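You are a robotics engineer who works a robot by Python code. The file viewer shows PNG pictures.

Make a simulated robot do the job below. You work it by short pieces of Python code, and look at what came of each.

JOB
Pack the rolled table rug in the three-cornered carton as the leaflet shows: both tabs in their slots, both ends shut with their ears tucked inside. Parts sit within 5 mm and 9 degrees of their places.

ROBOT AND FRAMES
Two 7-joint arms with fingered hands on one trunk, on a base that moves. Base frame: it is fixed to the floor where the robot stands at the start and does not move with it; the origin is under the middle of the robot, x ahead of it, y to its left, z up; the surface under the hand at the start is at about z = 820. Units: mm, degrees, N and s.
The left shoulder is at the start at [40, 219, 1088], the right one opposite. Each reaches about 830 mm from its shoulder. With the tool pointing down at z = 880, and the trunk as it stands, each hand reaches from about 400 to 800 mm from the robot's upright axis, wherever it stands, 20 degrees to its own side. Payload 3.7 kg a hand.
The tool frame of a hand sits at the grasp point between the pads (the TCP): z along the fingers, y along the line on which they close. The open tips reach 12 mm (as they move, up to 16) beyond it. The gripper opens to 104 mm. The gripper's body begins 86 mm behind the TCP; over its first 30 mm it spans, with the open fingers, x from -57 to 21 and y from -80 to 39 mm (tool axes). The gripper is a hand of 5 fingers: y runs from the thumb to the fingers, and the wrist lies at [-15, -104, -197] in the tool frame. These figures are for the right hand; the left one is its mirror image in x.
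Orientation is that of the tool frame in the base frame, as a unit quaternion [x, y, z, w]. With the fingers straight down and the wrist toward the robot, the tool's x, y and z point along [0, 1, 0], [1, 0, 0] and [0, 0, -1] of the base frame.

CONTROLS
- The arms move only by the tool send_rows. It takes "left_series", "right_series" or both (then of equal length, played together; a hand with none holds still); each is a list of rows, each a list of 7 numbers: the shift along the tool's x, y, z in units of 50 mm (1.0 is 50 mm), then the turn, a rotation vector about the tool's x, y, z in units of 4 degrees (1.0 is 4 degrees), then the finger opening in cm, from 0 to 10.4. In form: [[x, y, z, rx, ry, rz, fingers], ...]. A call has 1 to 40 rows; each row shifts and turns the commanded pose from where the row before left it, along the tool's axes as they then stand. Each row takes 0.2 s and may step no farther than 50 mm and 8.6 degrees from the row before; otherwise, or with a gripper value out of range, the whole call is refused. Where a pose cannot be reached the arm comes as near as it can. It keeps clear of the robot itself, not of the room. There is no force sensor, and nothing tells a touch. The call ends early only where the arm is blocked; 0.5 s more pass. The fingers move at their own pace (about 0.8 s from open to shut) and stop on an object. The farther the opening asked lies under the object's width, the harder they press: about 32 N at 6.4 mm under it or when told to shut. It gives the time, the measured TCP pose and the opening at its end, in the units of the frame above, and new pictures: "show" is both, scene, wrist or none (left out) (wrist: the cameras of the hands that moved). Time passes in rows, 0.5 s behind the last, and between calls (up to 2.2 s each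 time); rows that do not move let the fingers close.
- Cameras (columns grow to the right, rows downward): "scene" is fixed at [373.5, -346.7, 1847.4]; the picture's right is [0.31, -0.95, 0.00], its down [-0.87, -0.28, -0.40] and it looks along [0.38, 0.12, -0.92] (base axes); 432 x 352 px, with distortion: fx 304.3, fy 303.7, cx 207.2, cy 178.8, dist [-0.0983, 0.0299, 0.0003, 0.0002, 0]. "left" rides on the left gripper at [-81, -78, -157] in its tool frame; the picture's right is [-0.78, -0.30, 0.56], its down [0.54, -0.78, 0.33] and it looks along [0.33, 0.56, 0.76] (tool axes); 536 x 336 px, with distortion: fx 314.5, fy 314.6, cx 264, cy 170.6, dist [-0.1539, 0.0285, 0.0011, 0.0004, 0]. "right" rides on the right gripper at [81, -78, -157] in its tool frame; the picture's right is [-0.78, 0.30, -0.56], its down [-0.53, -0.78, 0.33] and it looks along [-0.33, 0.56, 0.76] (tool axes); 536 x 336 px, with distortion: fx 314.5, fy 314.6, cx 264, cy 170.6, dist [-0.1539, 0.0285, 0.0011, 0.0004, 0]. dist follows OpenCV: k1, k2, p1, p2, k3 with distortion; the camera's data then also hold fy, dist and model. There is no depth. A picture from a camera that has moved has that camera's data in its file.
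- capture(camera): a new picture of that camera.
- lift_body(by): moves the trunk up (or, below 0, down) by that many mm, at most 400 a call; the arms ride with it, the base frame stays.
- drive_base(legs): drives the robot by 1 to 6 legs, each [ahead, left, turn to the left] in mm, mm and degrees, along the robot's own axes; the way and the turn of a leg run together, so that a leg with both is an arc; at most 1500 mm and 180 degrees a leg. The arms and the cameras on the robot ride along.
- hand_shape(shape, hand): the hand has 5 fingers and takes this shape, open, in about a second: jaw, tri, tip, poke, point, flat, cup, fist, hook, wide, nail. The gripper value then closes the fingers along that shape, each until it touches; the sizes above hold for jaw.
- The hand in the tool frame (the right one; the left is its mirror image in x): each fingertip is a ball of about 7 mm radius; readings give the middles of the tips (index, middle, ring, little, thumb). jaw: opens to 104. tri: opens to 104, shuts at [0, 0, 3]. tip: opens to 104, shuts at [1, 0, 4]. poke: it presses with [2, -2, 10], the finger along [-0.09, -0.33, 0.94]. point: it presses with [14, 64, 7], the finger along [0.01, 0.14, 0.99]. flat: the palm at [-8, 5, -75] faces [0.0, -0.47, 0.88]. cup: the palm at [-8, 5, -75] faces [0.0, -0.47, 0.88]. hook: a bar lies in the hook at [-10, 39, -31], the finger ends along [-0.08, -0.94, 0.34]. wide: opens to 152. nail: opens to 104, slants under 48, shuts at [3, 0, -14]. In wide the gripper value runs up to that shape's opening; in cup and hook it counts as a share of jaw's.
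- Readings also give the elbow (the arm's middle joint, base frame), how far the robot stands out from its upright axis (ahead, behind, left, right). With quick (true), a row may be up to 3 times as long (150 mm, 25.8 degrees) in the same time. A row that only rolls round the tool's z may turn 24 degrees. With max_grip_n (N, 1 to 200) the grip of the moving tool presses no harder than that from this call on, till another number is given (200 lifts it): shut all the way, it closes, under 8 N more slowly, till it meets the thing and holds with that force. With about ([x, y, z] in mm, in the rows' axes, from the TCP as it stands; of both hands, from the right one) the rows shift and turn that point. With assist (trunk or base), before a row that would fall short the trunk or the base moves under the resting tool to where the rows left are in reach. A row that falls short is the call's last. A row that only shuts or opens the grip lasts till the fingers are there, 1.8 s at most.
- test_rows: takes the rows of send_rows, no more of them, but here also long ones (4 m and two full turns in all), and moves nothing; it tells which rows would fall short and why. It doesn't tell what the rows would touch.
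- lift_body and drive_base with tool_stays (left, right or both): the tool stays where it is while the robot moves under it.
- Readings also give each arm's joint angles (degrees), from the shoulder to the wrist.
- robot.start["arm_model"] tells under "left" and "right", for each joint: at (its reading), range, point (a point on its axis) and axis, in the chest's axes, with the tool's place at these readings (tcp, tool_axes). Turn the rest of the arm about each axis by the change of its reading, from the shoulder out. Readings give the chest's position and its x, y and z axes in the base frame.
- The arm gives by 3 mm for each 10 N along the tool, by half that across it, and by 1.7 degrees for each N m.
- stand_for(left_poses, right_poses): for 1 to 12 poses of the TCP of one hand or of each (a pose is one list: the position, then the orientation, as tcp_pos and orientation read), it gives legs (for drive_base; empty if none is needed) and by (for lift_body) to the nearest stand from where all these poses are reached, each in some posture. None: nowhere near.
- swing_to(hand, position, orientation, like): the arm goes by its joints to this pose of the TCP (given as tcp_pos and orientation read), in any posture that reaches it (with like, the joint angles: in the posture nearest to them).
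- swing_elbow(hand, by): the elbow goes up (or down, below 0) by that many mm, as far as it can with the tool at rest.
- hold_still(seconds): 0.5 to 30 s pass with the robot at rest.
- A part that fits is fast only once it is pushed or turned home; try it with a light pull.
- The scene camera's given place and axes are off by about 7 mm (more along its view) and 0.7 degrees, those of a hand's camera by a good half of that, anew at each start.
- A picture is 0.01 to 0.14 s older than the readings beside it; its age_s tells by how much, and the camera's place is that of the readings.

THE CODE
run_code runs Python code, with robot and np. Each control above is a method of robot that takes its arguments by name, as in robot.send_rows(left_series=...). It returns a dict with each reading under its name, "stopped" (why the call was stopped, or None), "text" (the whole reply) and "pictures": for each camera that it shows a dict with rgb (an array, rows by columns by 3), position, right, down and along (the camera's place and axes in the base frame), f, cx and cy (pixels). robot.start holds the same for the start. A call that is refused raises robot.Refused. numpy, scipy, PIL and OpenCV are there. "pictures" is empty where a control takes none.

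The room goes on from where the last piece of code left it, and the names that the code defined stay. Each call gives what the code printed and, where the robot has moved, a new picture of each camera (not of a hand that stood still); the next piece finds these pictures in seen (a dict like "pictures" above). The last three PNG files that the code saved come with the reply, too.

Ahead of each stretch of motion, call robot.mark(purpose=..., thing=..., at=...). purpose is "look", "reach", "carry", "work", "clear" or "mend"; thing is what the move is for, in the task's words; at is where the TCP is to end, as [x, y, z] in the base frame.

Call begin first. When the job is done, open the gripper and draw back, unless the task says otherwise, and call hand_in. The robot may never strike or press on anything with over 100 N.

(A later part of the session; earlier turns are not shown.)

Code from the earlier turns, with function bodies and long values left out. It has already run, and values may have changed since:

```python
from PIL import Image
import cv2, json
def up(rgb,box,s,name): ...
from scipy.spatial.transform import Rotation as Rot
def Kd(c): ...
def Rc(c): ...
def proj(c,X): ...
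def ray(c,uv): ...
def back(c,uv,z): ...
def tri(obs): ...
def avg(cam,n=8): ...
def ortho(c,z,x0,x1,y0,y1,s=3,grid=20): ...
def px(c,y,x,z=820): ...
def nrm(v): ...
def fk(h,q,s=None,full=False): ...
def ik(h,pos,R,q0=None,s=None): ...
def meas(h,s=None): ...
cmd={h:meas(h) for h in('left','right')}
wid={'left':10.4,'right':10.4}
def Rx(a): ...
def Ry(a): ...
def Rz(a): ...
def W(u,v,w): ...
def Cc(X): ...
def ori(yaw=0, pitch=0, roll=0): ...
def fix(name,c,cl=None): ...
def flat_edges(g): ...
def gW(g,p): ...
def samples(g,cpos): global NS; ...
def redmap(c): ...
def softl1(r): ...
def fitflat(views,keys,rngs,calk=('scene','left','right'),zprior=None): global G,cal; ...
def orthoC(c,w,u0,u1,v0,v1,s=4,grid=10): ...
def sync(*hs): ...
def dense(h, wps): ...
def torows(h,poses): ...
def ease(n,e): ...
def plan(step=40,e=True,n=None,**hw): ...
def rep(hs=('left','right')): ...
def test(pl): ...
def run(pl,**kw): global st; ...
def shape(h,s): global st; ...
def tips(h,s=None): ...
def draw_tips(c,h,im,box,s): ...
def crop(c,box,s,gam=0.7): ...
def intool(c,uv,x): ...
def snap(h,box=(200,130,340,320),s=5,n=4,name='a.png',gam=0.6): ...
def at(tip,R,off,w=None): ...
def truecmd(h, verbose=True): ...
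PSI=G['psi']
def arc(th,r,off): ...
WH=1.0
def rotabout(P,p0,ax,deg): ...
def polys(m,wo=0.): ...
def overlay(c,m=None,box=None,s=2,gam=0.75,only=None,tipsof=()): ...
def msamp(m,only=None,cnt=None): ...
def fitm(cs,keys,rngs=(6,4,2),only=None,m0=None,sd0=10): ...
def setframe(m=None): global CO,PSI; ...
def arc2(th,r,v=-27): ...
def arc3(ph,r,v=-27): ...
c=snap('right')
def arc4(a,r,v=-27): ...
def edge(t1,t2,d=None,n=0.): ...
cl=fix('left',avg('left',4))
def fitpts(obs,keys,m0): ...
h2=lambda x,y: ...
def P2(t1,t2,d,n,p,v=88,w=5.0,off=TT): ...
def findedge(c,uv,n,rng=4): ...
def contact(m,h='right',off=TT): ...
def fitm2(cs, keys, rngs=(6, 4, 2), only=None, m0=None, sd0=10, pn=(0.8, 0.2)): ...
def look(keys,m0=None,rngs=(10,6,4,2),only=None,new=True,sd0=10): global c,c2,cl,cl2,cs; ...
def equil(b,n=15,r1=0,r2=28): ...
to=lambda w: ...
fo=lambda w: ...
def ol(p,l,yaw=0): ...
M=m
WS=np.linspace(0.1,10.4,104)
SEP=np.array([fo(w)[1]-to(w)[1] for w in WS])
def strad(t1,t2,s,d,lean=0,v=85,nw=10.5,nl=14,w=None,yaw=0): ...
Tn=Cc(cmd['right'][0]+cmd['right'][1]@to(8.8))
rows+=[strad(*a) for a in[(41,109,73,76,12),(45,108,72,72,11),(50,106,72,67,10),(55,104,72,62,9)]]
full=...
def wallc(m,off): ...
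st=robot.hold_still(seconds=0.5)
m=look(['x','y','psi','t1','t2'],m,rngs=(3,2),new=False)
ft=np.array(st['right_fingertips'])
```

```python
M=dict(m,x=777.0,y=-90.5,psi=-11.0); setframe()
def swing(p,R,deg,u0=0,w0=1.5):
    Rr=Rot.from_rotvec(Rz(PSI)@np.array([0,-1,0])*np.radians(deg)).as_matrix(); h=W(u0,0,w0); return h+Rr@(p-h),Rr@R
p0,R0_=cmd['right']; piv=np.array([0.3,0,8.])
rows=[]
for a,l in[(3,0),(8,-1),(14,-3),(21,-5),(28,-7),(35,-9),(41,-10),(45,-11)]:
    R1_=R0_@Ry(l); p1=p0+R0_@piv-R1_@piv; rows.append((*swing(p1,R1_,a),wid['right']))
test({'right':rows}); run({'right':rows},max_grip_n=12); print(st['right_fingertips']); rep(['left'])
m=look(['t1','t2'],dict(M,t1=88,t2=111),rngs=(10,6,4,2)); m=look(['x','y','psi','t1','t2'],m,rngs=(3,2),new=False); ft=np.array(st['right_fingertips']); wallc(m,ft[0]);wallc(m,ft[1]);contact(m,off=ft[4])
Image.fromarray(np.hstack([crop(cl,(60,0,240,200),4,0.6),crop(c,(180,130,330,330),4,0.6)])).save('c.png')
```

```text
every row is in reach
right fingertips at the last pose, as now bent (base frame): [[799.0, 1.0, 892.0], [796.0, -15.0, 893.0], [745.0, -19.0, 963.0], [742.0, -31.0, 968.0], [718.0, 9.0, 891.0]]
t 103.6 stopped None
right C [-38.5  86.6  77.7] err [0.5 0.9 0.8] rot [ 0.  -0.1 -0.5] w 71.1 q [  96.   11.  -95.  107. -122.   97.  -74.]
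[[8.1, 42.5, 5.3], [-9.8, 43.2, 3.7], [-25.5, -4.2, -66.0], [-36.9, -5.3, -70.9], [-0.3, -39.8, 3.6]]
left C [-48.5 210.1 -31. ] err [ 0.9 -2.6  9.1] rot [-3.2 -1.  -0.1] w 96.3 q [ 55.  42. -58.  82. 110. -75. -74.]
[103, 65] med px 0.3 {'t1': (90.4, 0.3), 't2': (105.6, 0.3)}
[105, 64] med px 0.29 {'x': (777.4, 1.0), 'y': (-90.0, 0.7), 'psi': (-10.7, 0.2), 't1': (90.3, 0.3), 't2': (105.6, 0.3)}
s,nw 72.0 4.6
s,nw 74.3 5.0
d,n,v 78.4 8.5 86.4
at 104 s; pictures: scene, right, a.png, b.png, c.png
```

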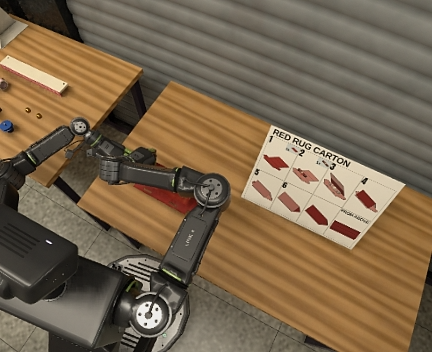

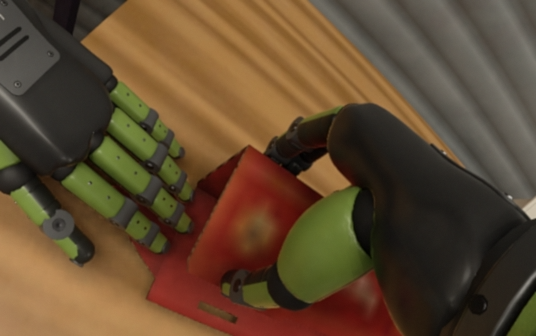

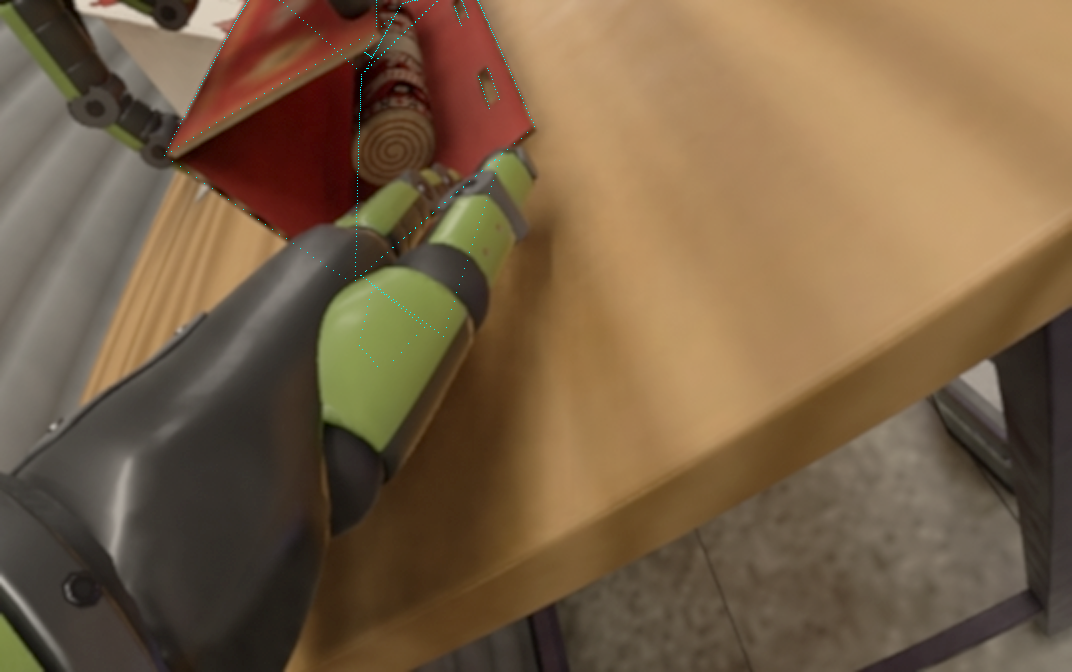

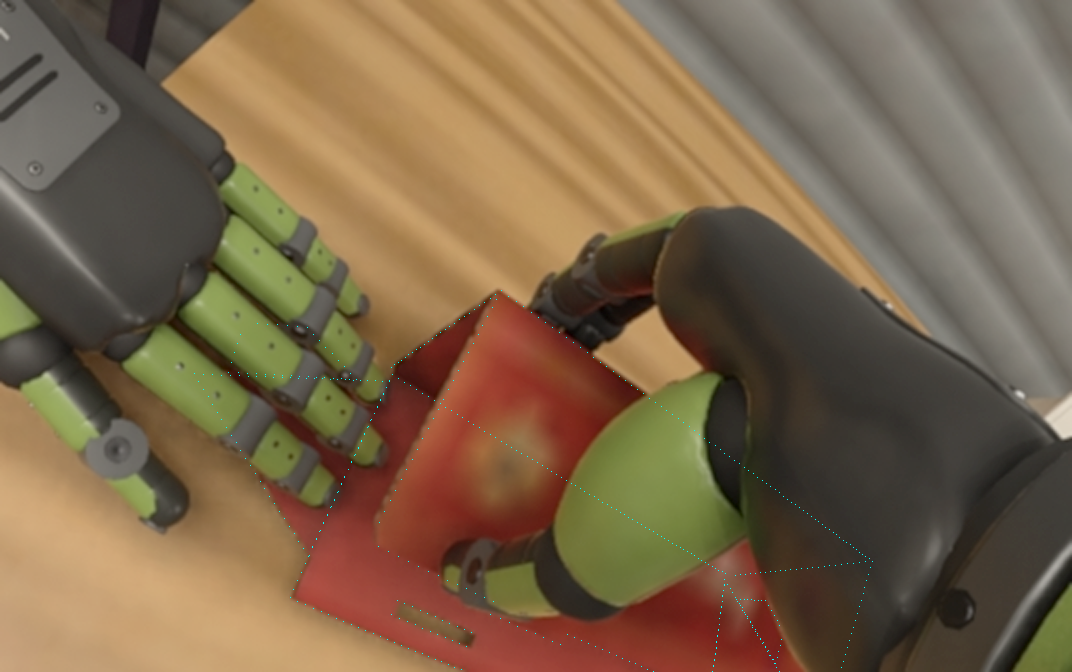

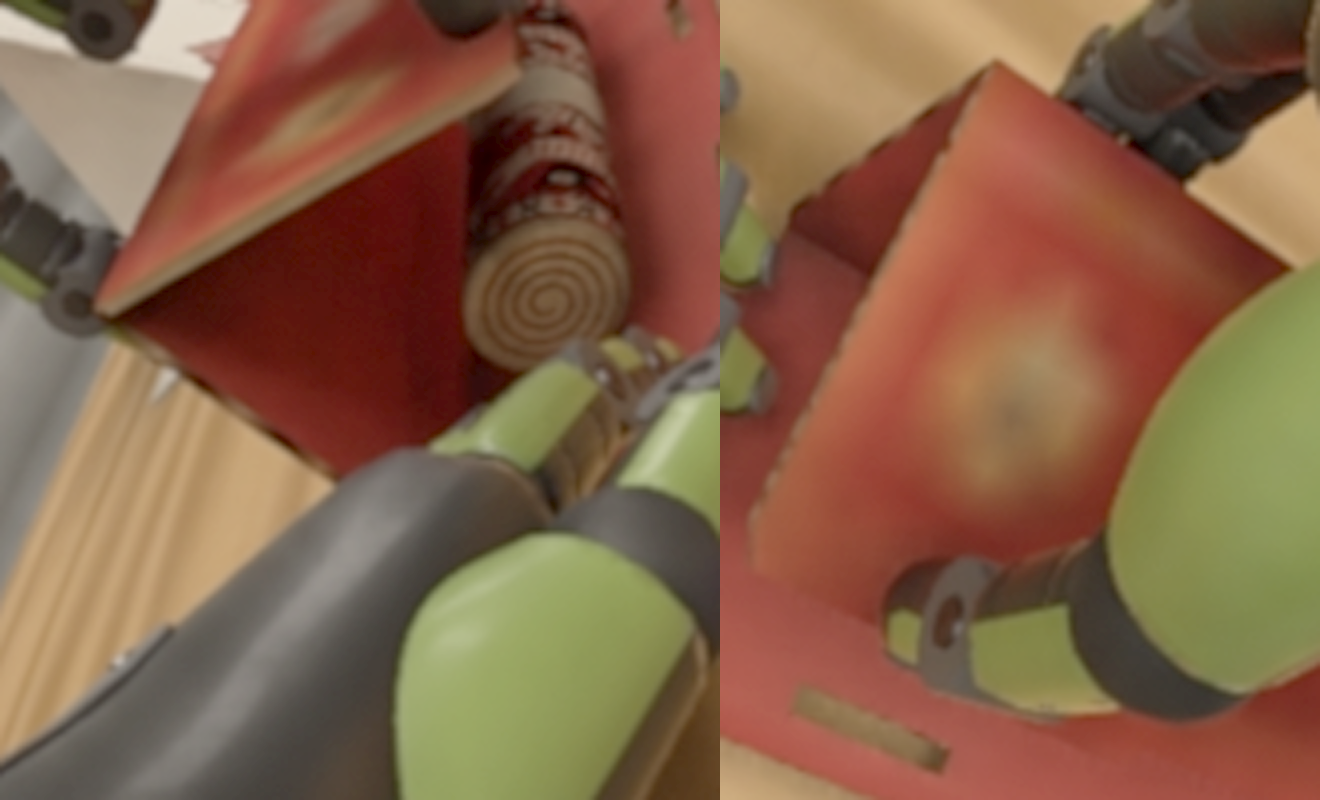

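```python
M=dict(m,x=777.1,y=-90.3,psi=-10.9); setframe()
rows=[strad(t1,t2,s,d,0,nw=nw,nl=nl) for t1,t2,s,d,nw,nl in[(92,101,72,78,7,10),(94,94,72,78,8,11),(97,85,71,78,8.5,12),(100,75,70,78,9,12),(103,65,69,78,9.5,13),(106,55,68,78,10,13),(109,45,67,78,10,14),(111,36,66,78,10,15)]]
print(Cc(cmd['right'][0]).round(1),np.degrees(np.arcsin(cmd['right'][1][2,1])))
for a in rows: print(Cc(a[0]).round(1),a[2],np.degrees(np.arcsin(a[1][2,1])).round(1),Cc(a[0]+a[1]@to(a[2])).round(1),Cc(a[0]+a[1]@fo(a[2])).round(1))
print(Cc(tips('right')).round(1))
test({'right':rows})
```

```text
[-39.   85.6  76.9] 1.175323194655706
[-37.8  84.7  79.3] 7.08 -3.1 [-81.3  85.   78.6] [ 4.5 85.  73.2]
[-40.   84.7  83.1] 7.35 -7.9 [-84.7  85.   86.3] [ 2.9 85.  73.4]
[-43.3  84.7  87. ] 7.63 -13.8 [-88.8  85.   95.1] [-0.2 85.  72.5]
[-45.9  84.7  90.7] 7.89 -19.6 [-91.5  85.  104. ] [-3.3 85.  71.5]
[-47.7  84.7  94.6] 8.15 -25.8 [-92.8  85.  113.2] [-6.3 85.  70.4]
[-49.   84.7  97.6] 8.35 -31.1 [-93.1  85.  120.9] [-9.1 85.  69.1]
[-49.7  84.7 100.5] 8.51 -36.9 [-91.8  85.  128.6] [-12.4  85.   67.6]
[-48.5  84.7 103.1] 8.63 -42.8 [-87.9  85.  135.9] [-14.3  85.   66.2]
[[  4.3  93.9  73.1]
 [  4.7  76.1  75.3]
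 [-44.4  63.3 144.4]
 [-45.7  52.1 149.7]
 [-78.2  86.5  73.2]]
every row is in reach
right fingertips at the last pose, as now bent (base frame): [[775.0, 5.0, 889.0], [772.0, -11.0, 890.0], [782.0, -30.0, 973.0], [782.0, -42.0, 977.0], [715.0, 9.0, 946.0]]
at 104 s; pictures: scene
```

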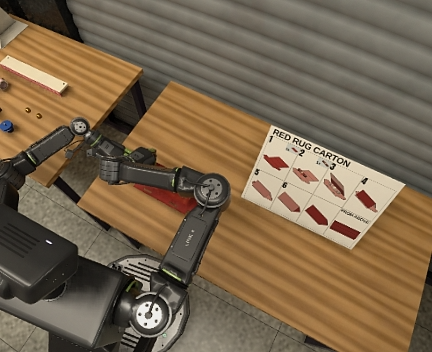

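```python
ws=[7.1,7.45,7.45,7.85,8.2,8.2,8.6,8.6]
rows=[(a[0],a[1],w) for a,w in zip(rows,ws)]
run({'right':rows[:5]}); print(st['right_fingertips']); rep(['left'])
def state(m0,boxl=(60,0,280,200)):
    m=look(['t1','t2'],m0,rngs=(12,8,6,4,2)); m=look(['x','y','psi','t1','t2'],m,rngs=(3,2),new=False); ft=np.array(st['right_fingertips']); wallc(m,ft[0]);wallc(m,ft[1]);contact(m,off=ft[4])
    Image.fromarray(np.hstack([crop(cl,boxl,4,0.6),crop(c,(180,130,330,330),4,0.6)])).save('c.png'); return m
m=state(dict(M,t1=103,t2=67))
```

```text
t 105.1 stopped None
right C [-47.9  84.6  96.7] err [-0.2 -0.1  2.1] rot [ 0.3  0.  -0.3] w 82.7 q [ 93.  14. -85.  91. -98.  95. -92.]
[[8.7, 52.8, 4.9], [-8.7, 50.3, 3.7], [-24.7, -6.4, -58.0], [-36.1, -8.5, -64.4], [0.5, -43.8, 2.7]]
left C [-47.9 209.8 -31. ] err [ 1.2 -2.8  9.1] rot [-3.2 -1.  -0.1] w 96.3 q [ 55.  42. -58.  82. 110. -75. -74.]
[106, 30] med px 0.26 {'t1': (101.7, 0.4), 't2': (84.2, 1.0)}
[105, 31] med px 0.25 {'x': (777.3, 1.0), 'y': (-90.1, 1.1), 'psi': (-10.9, 0.2), 't1': (102.0, 0.6), 't2': (84.8, 1.2)}
s,nw 67.4 11.8
s,nw 69.8 10.4
d,n,v 66.8 36.9 85.1
at 105 s; pictures: scene, right, a.png, b.png, c.png
```

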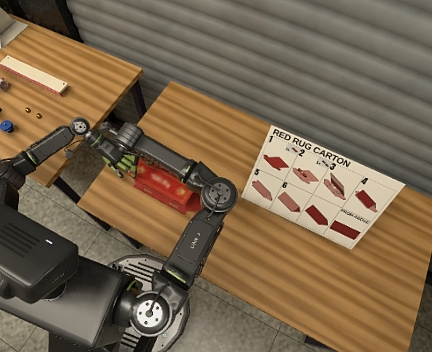

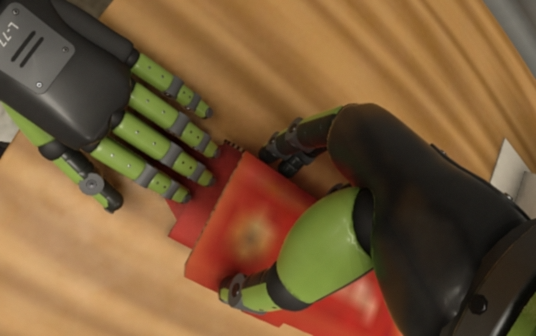

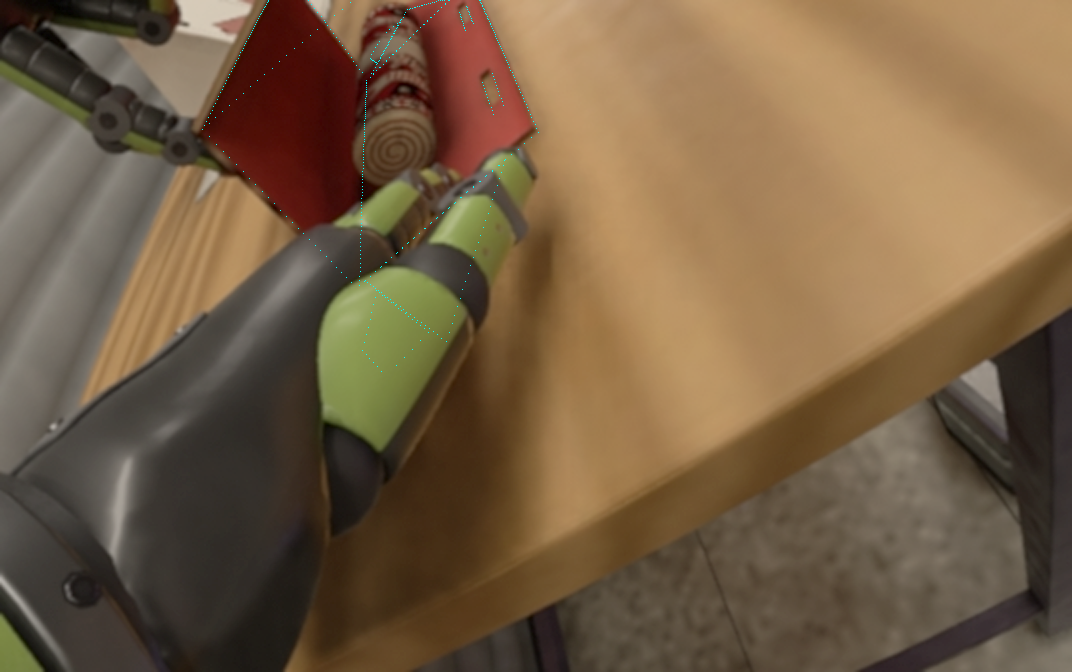

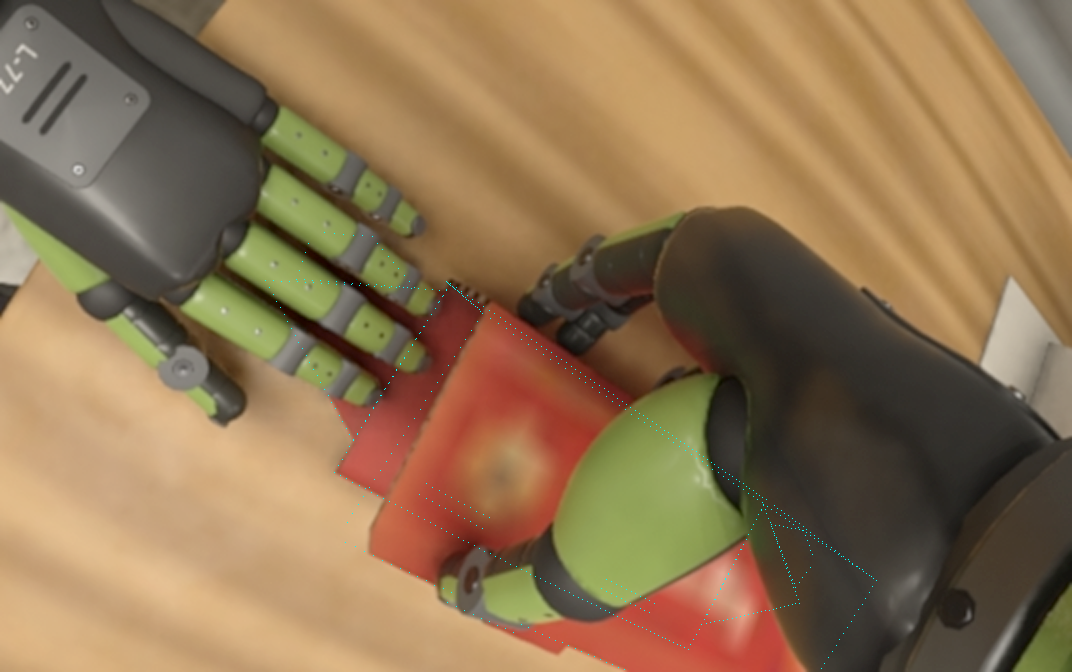

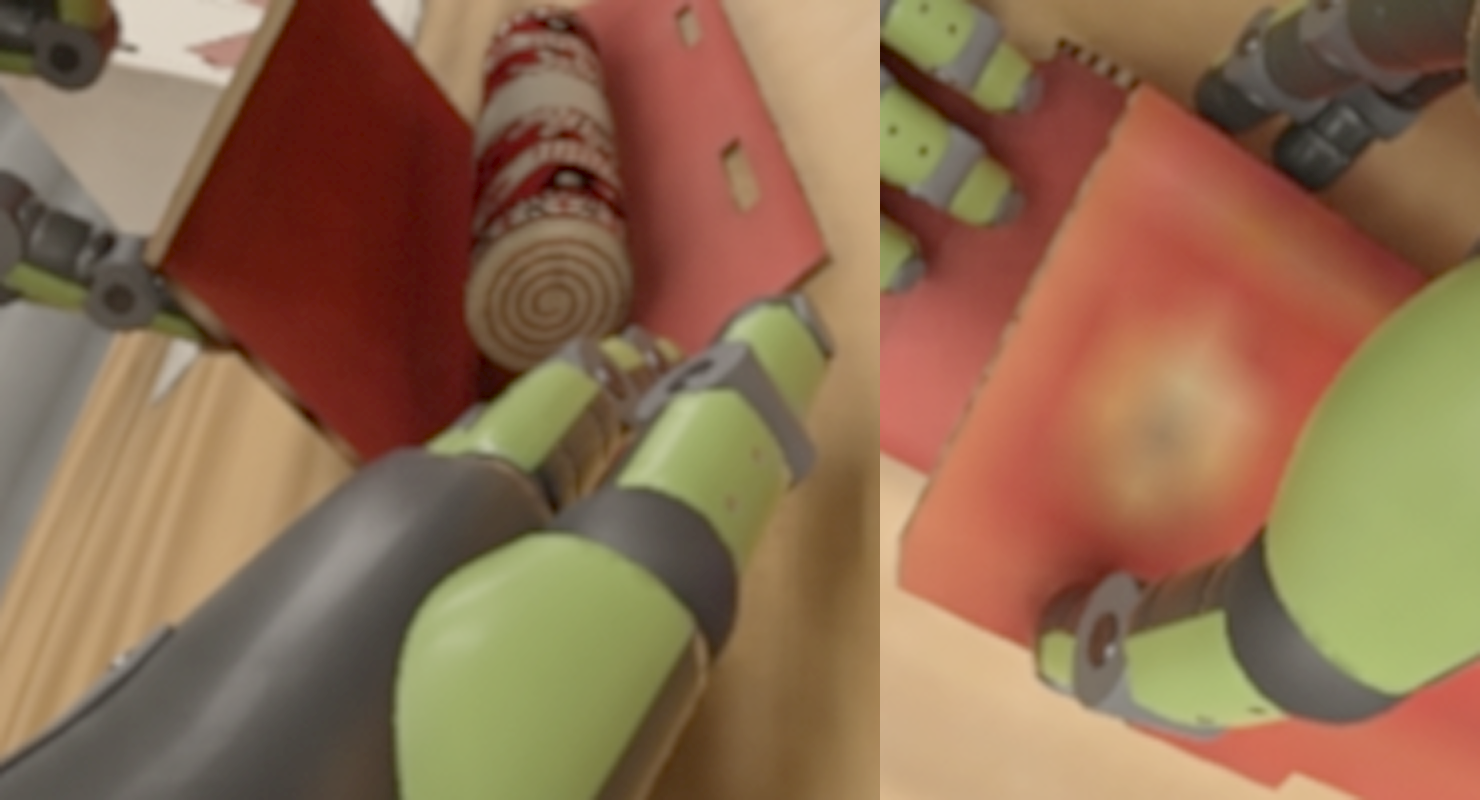

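```python
import inspect
m=state(dict(M,t1=102,t2=66))
print(m); print(st['right_fingertips'], st.keys())
print(truecmd('right'), cmd['right'][0], meas('right')[0])
```

```text
[107, 33] med px 0.28 {'t1': (101.1, 0.3), 't2': (82.8, 0.9)}
[107, 28] med px 0.27 {'x': (777.4, 1.0), 'y': (-91.0, 1.1), 'psi': (-10.8, 0.2), 't1': (101.6, 0.5), 't2': (83.8, 1.3)}
s,nw 67.5 11.1
s,nw 69.9 9.7
d,n,v 68.5 35.2 86.0
{'x': 777.3663837074334, 'y': -90.98549501808938, 'z': 818.5, 'psi': -10.831398955124618, 't1': 101.6065461293256, 't2': 83.7959474262034, 'fL': 0.0, 'fR': 0.0, 'eL': 0.0, 'eR': 0.0, 'roll': 0, 'pitch': 0}
[[8.7, 52.8, 4.9], [-8.7, 50.3, 3.7], [-24.7, -6.4, -58.0], [-36.1, -8.5, -64.4], [0.5, -43.8, 2.7]] dict_keys(['stopped', 'text', 't', 'left_tcp_pos', 'left_orientation', 'left_width', 'left_shape', 'left_fingertips', 'left_joint angles', 'left_elbow', 'right_tcp_pos', 'right_orientation', 'right_width', 'right_shape', 'right_fingertips', 'right_joint angles', 'right_elbow', "right joints allow a turn about the tool's z of", 'trunk travel left (down, up)', 'robot x, y, heading', 'stands out', 'chest position', 'chest axes', 'pictures'])
right true cmd [-48.1  85.4  94.9] mine [-47.7  84.7  94.6] meas [-47.9  84.6  96.7]
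[745.9813074    2.6736939  913.36207788] [746.28215029   1.89075484 913.08518592] [746.1   1.8 915.2]
at 105 s; pictures: scene, a.png, b.png, c.png
```

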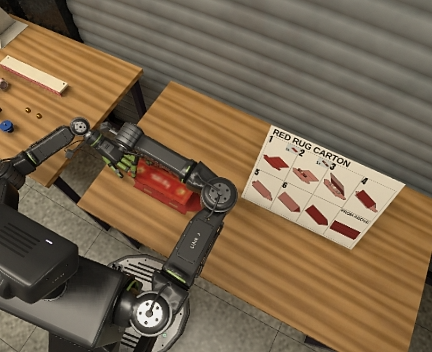

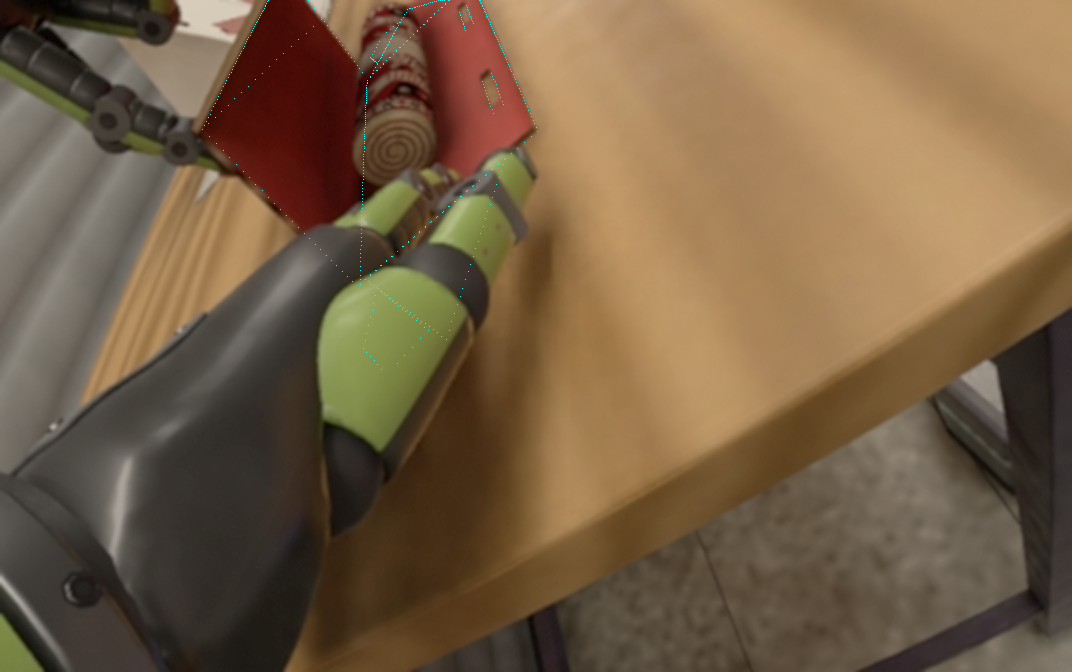

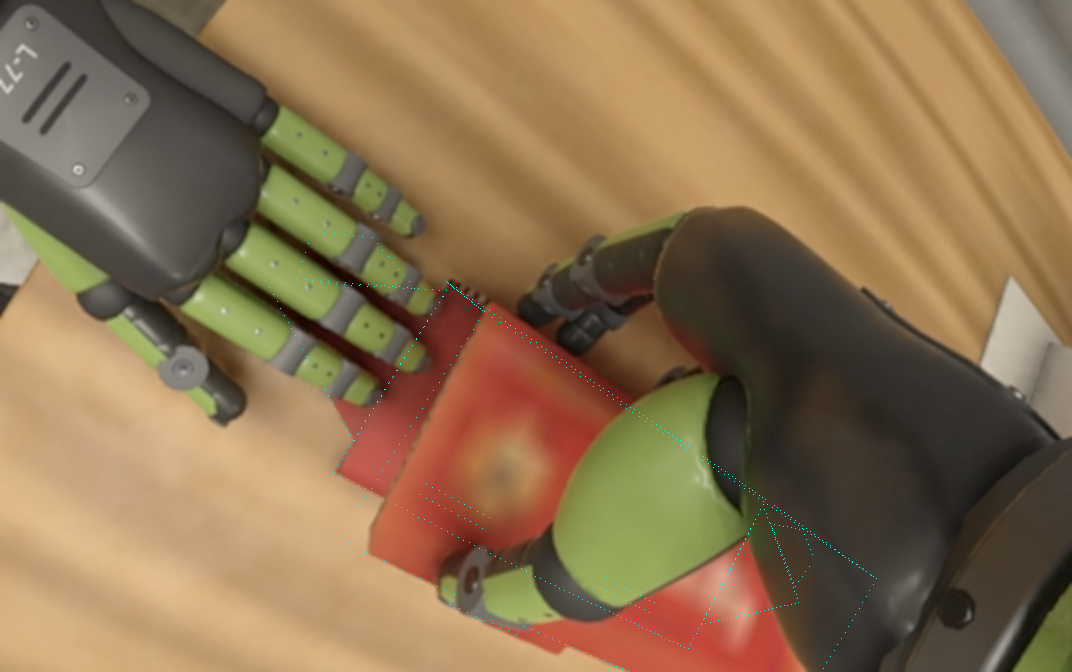

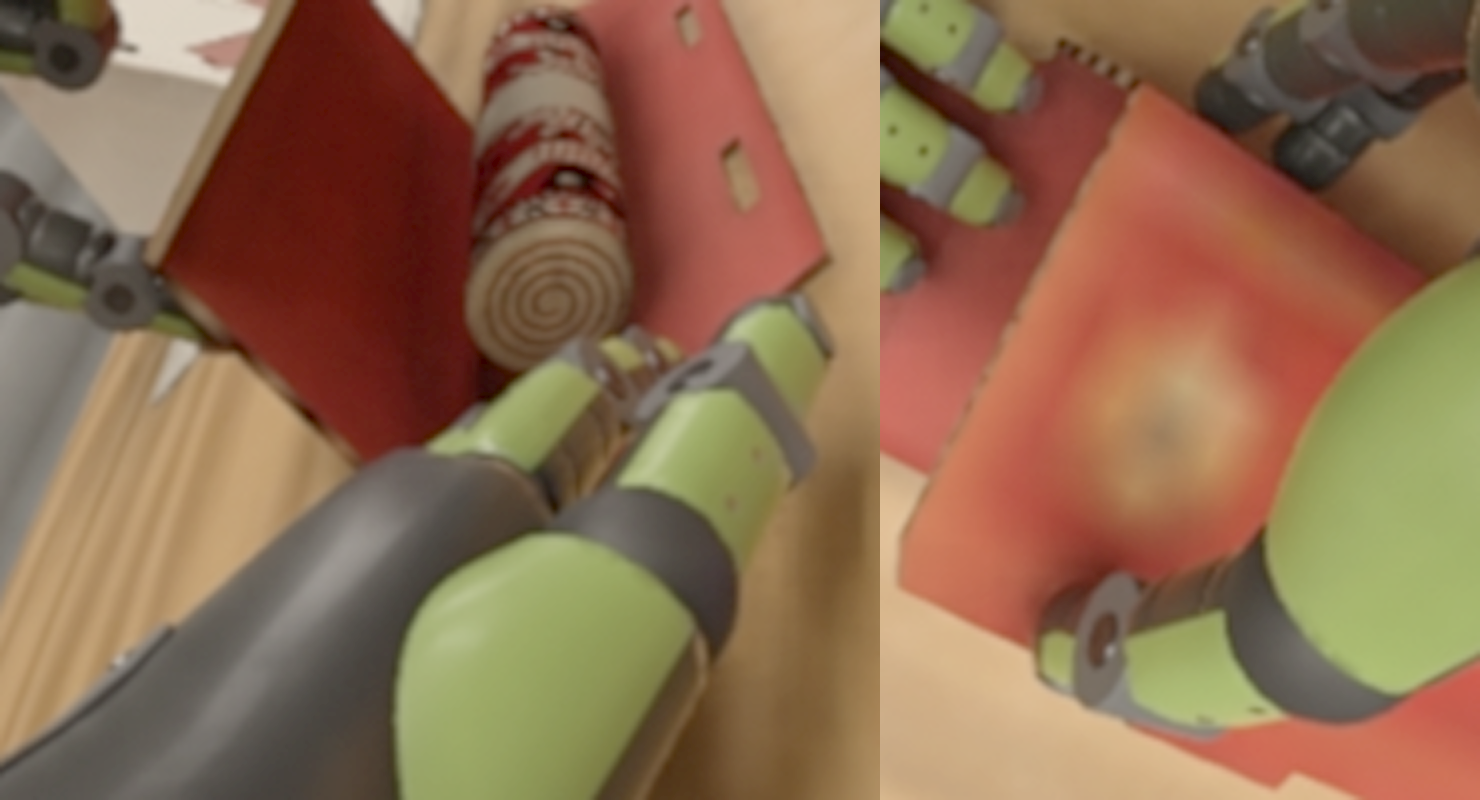

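```python
ims=[]
for t2 in (66,84):
    mm=dict(m,t2=t2)
    ims.append(np.hstack([overlay(cl2,mm,(60,0,280,200),4,0.6,only=['lid','wall']),overlay(c2,mm,(150,130,350,330),4,0.6,only=['lid','wall'],tipsof=['right'])]))
Image.fromarray(ims[0]).save('a.png');Image.fromarray(ims[1]).save('b.png')
for t2 in (55,66,75,84,95):
    P=polys(dict(m,t2=t2))['lid']; print(t2, proj(c2,P[[11,12,13]]).round(1).tolist(), proj(cl2,P[[11,12,13]]).round(1).tolist())
```

```text
55 [[189.5, 287.6], [189.1, 273.9], [241.8, 155.4]] [[134.1, -68.6], [130.2, -57.1], [100.7, 64.4]]
66 [[180.4, 284.7], [180.7, 272.3], [241.8, 155.4]] [[161.3, -54.4], [155.5, -44.2], [100.7, 64.4]]
75 [[175.9, 279.0], [176.5, 267.7], [241.8, 155.4]] [[180.6, -39.4], [173.7, -30.5], [100.7, 64.4]]
84 [[173.5, 271.1], [174.3, 261.0], [241.8, 155.4]] [[196.7, -22.3], [188.9, -14.7], [100.7, 64.4]]
95 [[173.3, 259.2], [174.0, 250.4], [241.8, 155.4]] [[211.6, 0.5], [203.2, 6.4], [100.7, 64.4]]
at 105 s; pictures: a.png, b.png
```

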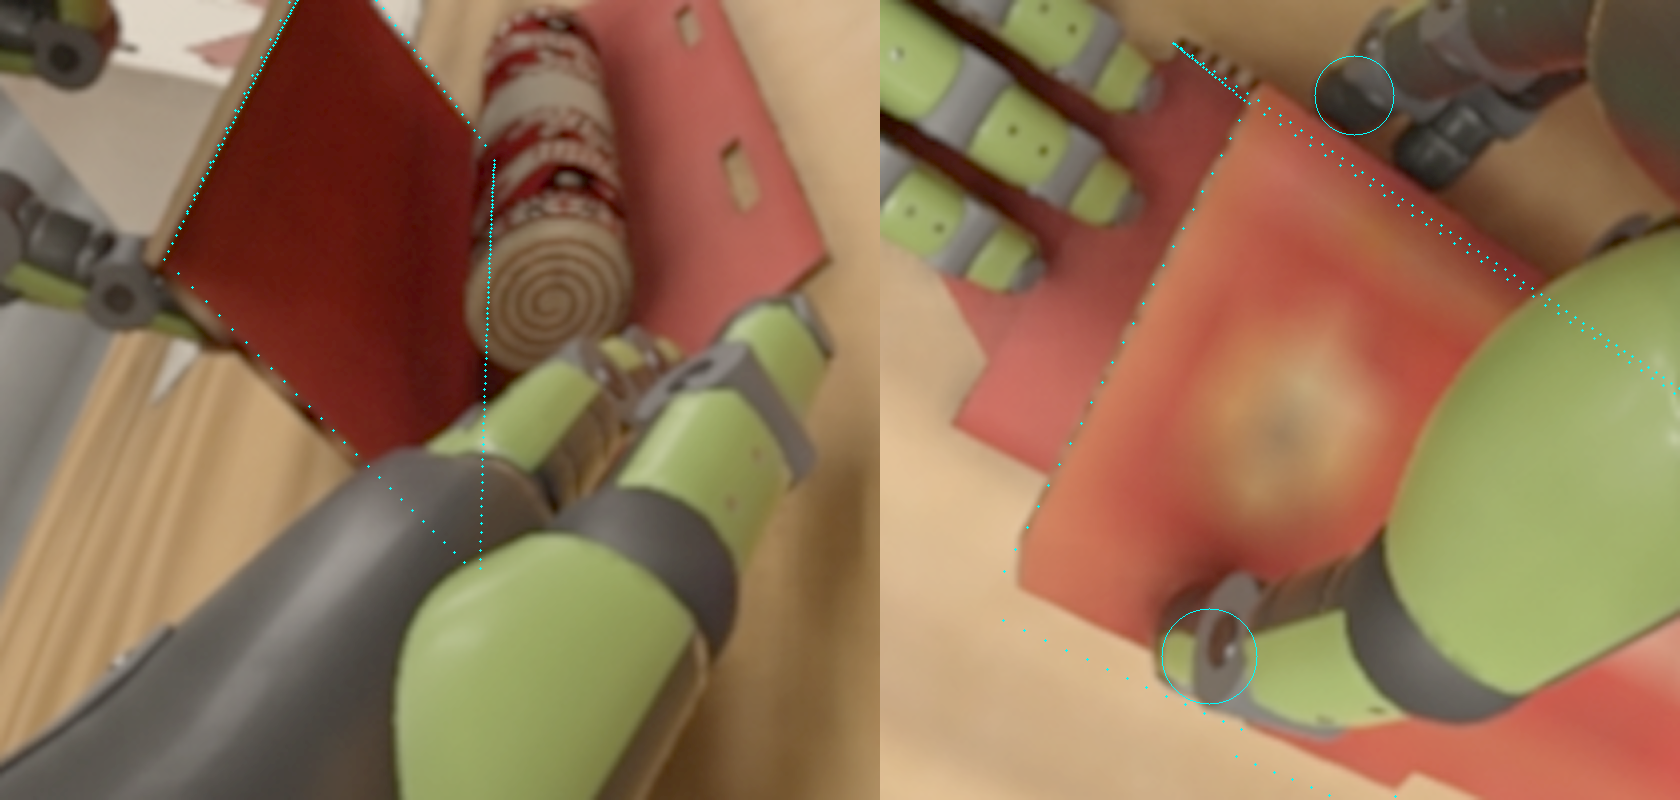

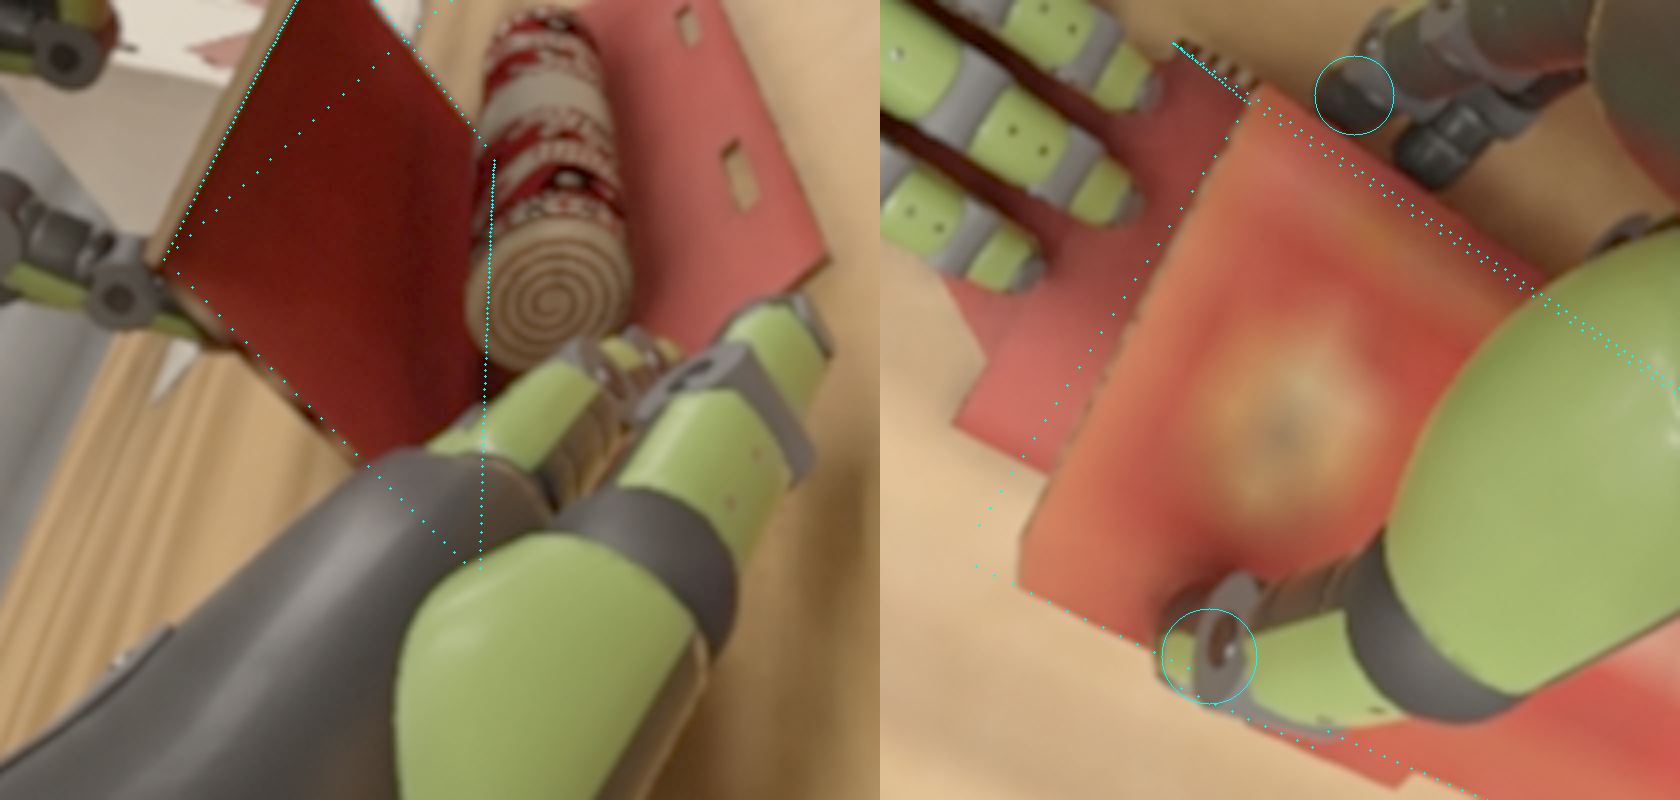

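```python
m=dict(m,t2=66); ft=np.array(st['right_fingertips']); contact(m,off=ft[4])
rows=[strad(106,56,69,78,0,nw=9.5,nl=13,w=8.2),strad(109,46,69,76,0,nw=9.5,nl=13,w=8.2),strad(110,40,69,70,0,nw=9.5,nl=13),strad(110,40,69,60,0,nw=9.5,nl=13)]
for r in rows: print(Cc(r[0]).round(1), r[2], np.degrees(np.arcsin((Rz(M['psi']).T@r[1])[2,1])).round(1))
print(Cc(cmd['right'][0]).round(1), wid)
```

```text
d,n,v 76.0 12.6 86.0
[-49.8  84.7  97.4] 8.2 -30.1
[-50.1  84.7 100. ] 8.2 -35.4
[-46.5  84.7 100.6] 7.51 -39.9
[-42.1  84.7  98.2] 6.53 -41.2
[-47.7  84.7  94.6] {'left': 10.4, 'right': 8.2}
at 105 s; pictures: none, as the robot has not moved
```

```python
robot.mark(purpose='work',thing='long wall and lid of the carton',at=[float(x) for x in strad(110,44,69,62,0,nw=9.5,nl=13)[0]])
rows=[strad(106,56,69,76,0,nw=9.5,nl=13),strad(108,48,69,72,0,nw=9.5,nl=13),strad(110,44,69,66,0,nw=9.5,nl=13),strad(110,44,69,61,0,nw=9.5,nl=13)]
for r in rows: print(Cc(r[0]).round(1), r[2], np.degrees(np.arcsin((Rz(M['psi']).T@r[1])[2,1])).round(1))
pl={'right':rows}; test(pl)
```

```text
[-48.8  84.7  97.1] 8.04 -30.3
[-47.3  84.7  99. ] 7.7 -35.3
[-46.4  84.7  98. ] 7.12 -37.3
[-44.1  84.7  96.9] 6.63 -38.0
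every row is in reach
right fingertips at the last pose, as now bent (base frame): [[788.0, 4.0, 880.0], [784.0, -14.0, 882.0], [775.0, -28.0, 966.0], [776.0, -40.0, 971.0], [715.0, 9.0, 939.0]]
at 105 s; pictures: scene
```

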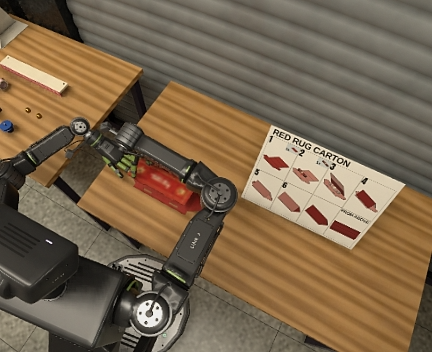

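```python
r=run(pl)
def show2(m,bl=(60,0,280,200),br=(150,130,350,330)):
    Image.fromarray(np.hstack([overlay(cl2,m,bl,4,0.6,only=['lid','wall','base']),overlay(c2,m,br,4,0.6,only=['lid','wall','base'],tipsof=['right'])])).save('c.png')
m=look(['t1','t2'],dict(m,t1=109,t2=46),rngs=(6,4,2)); show2(m)
ft=np.array(st['right_fingertips']); print(ft); wallc(m,ft[0]);wallc(m,ft[1]);contact(m,off=ft[4])
```

```text
t 106.5 stopped None
right C [-42.8  85.6  98. ] err [1.3 0.9 1.1] rot [ 0.  -0.2 -0.1] w 67.3 q [  91.   12.  -83.   79.  -90.   98. -102.]
[77, 46] med px 0.28 {'t1': (107.5, 0.2), 't2': (60.9, 1.2)}
[[  8.7  41.9   4.4]
 [ -9.1  42.2   4.4]
 [-23.8  -7.  -58.4]
 [-36.1  -8.5 -64.4]
 [  0.4 -39.6   3.2]]
s,nw 68.5 8.4
s,nw 68.3 8.5
d,n,v 57.0 26.3 86.7
at 107 s; pictures: scene, right, a.png, b.png, c.png
```

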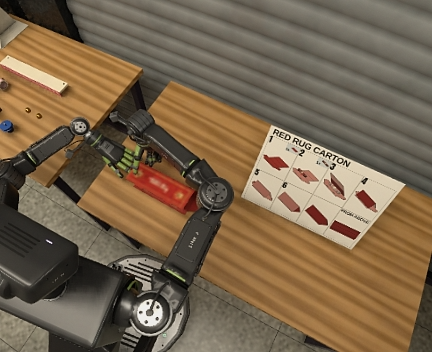

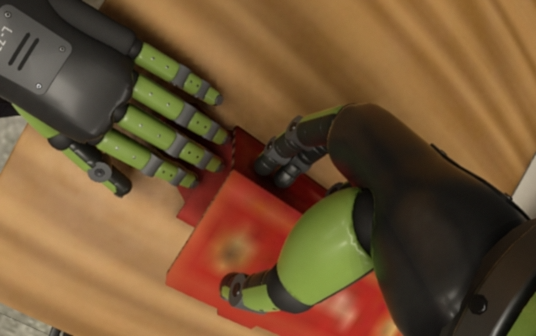

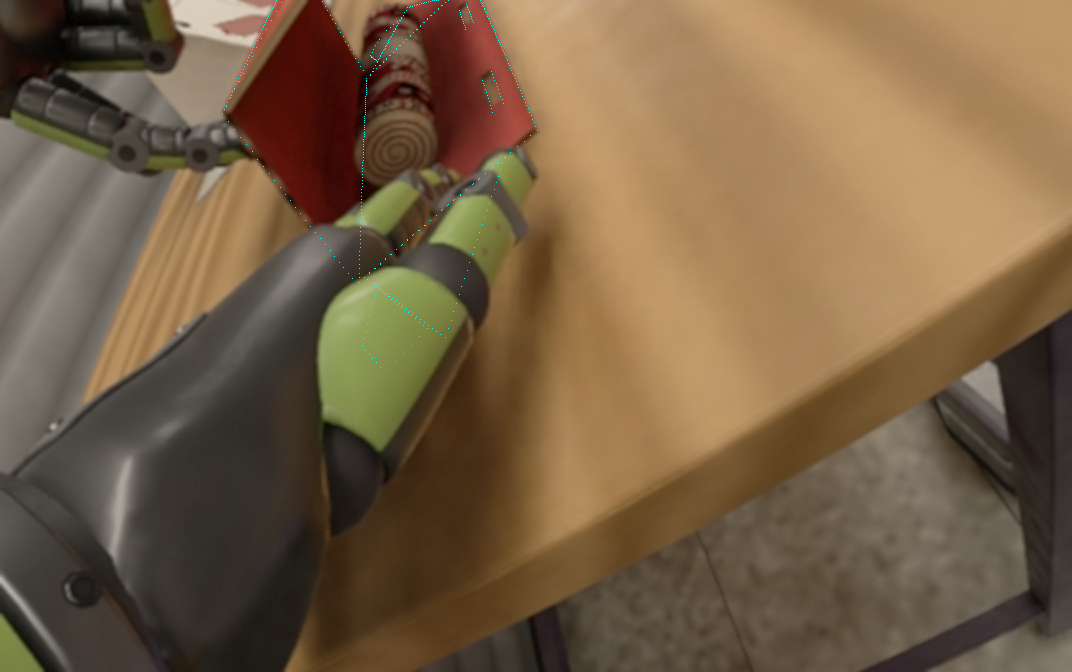

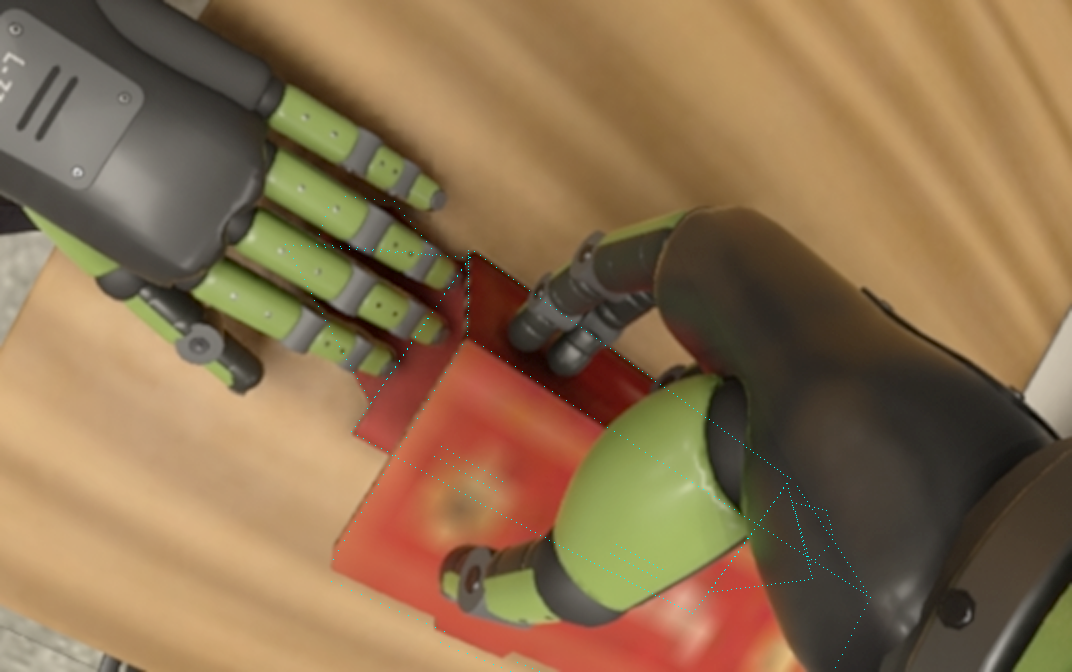

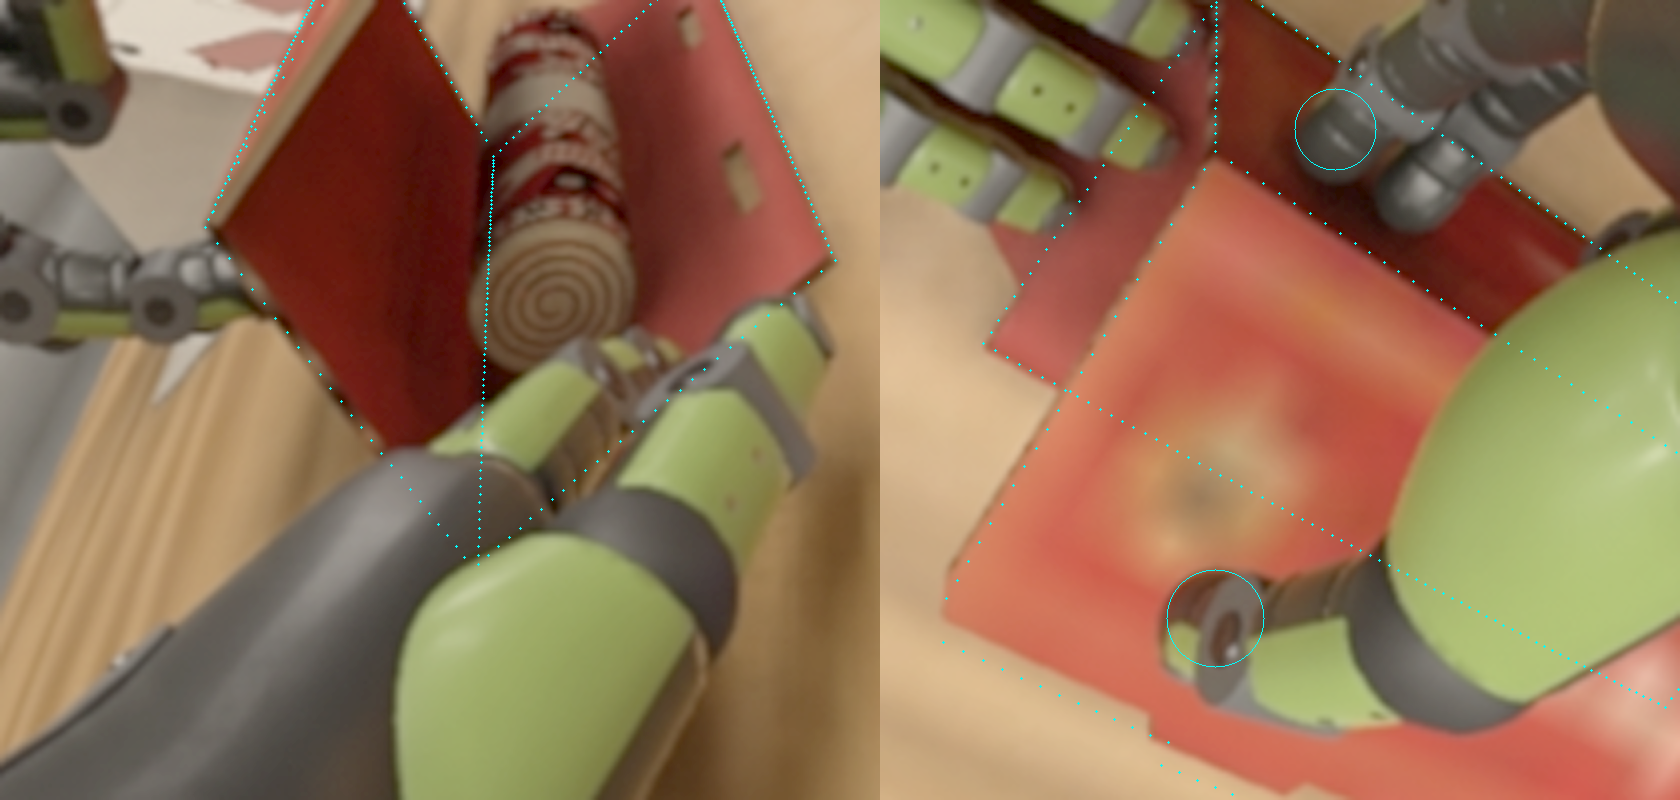

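```python
Image.fromarray(np.hstack([crop(cl2,(90,0,190,100),8,0.6),crop(c2,(155,240,265,340),8,0.6)[:768].copy() if False else cv2.copyMakeBorder(crop(c2,(155,236,265,336),8,0.6),0,0,0,0,0)])).save('a.png')
for t2 in (55,61,66,72):
    P=polys(dict(m,t2=t2))['lid']; print(t2, proj(c2,P[[9,10,11,12,13]]).round(1).tolist(), proj(cl2,np.array([P[13],P[13]+(P[12]-P[13])*0.5])).round(1).tolist())
print(Cc(c2['position']),Cc(cl2['position']),WH)
```

```text
55 [[224.0, 327.1], [225.5, 321.1], [167.2, 295.4], [167.6, 283.8], [233.4, 167.5]] [[110.8, 56.4], [131.4, 2.2]]
61 [[219.9, 320.7], [221.5, 315.1], [165.4, 290.0], [166.0, 279.2], [233.4, 167.5]] [[110.8, 56.4], [137.7, 5.5]]
66 [[217.2, 314.7], [219.0, 309.6], [164.6, 284.8], [165.3, 274.7], [233.4, 167.5]] [[110.8, 56.4], [142.7, 8.7]]
72 [[215.0, 307.0], [216.7, 302.4], [164.5, 278.0], [165.1, 268.6], [233.4, 167.5]] [[110.8, 56.4], [148.2, 13.1]]
[-11.27775977 163.23927662 268.30035769] [-128.48558896  316.67166223  107.4267864 ] 1.0
at 107 s; pictures: a.png
```

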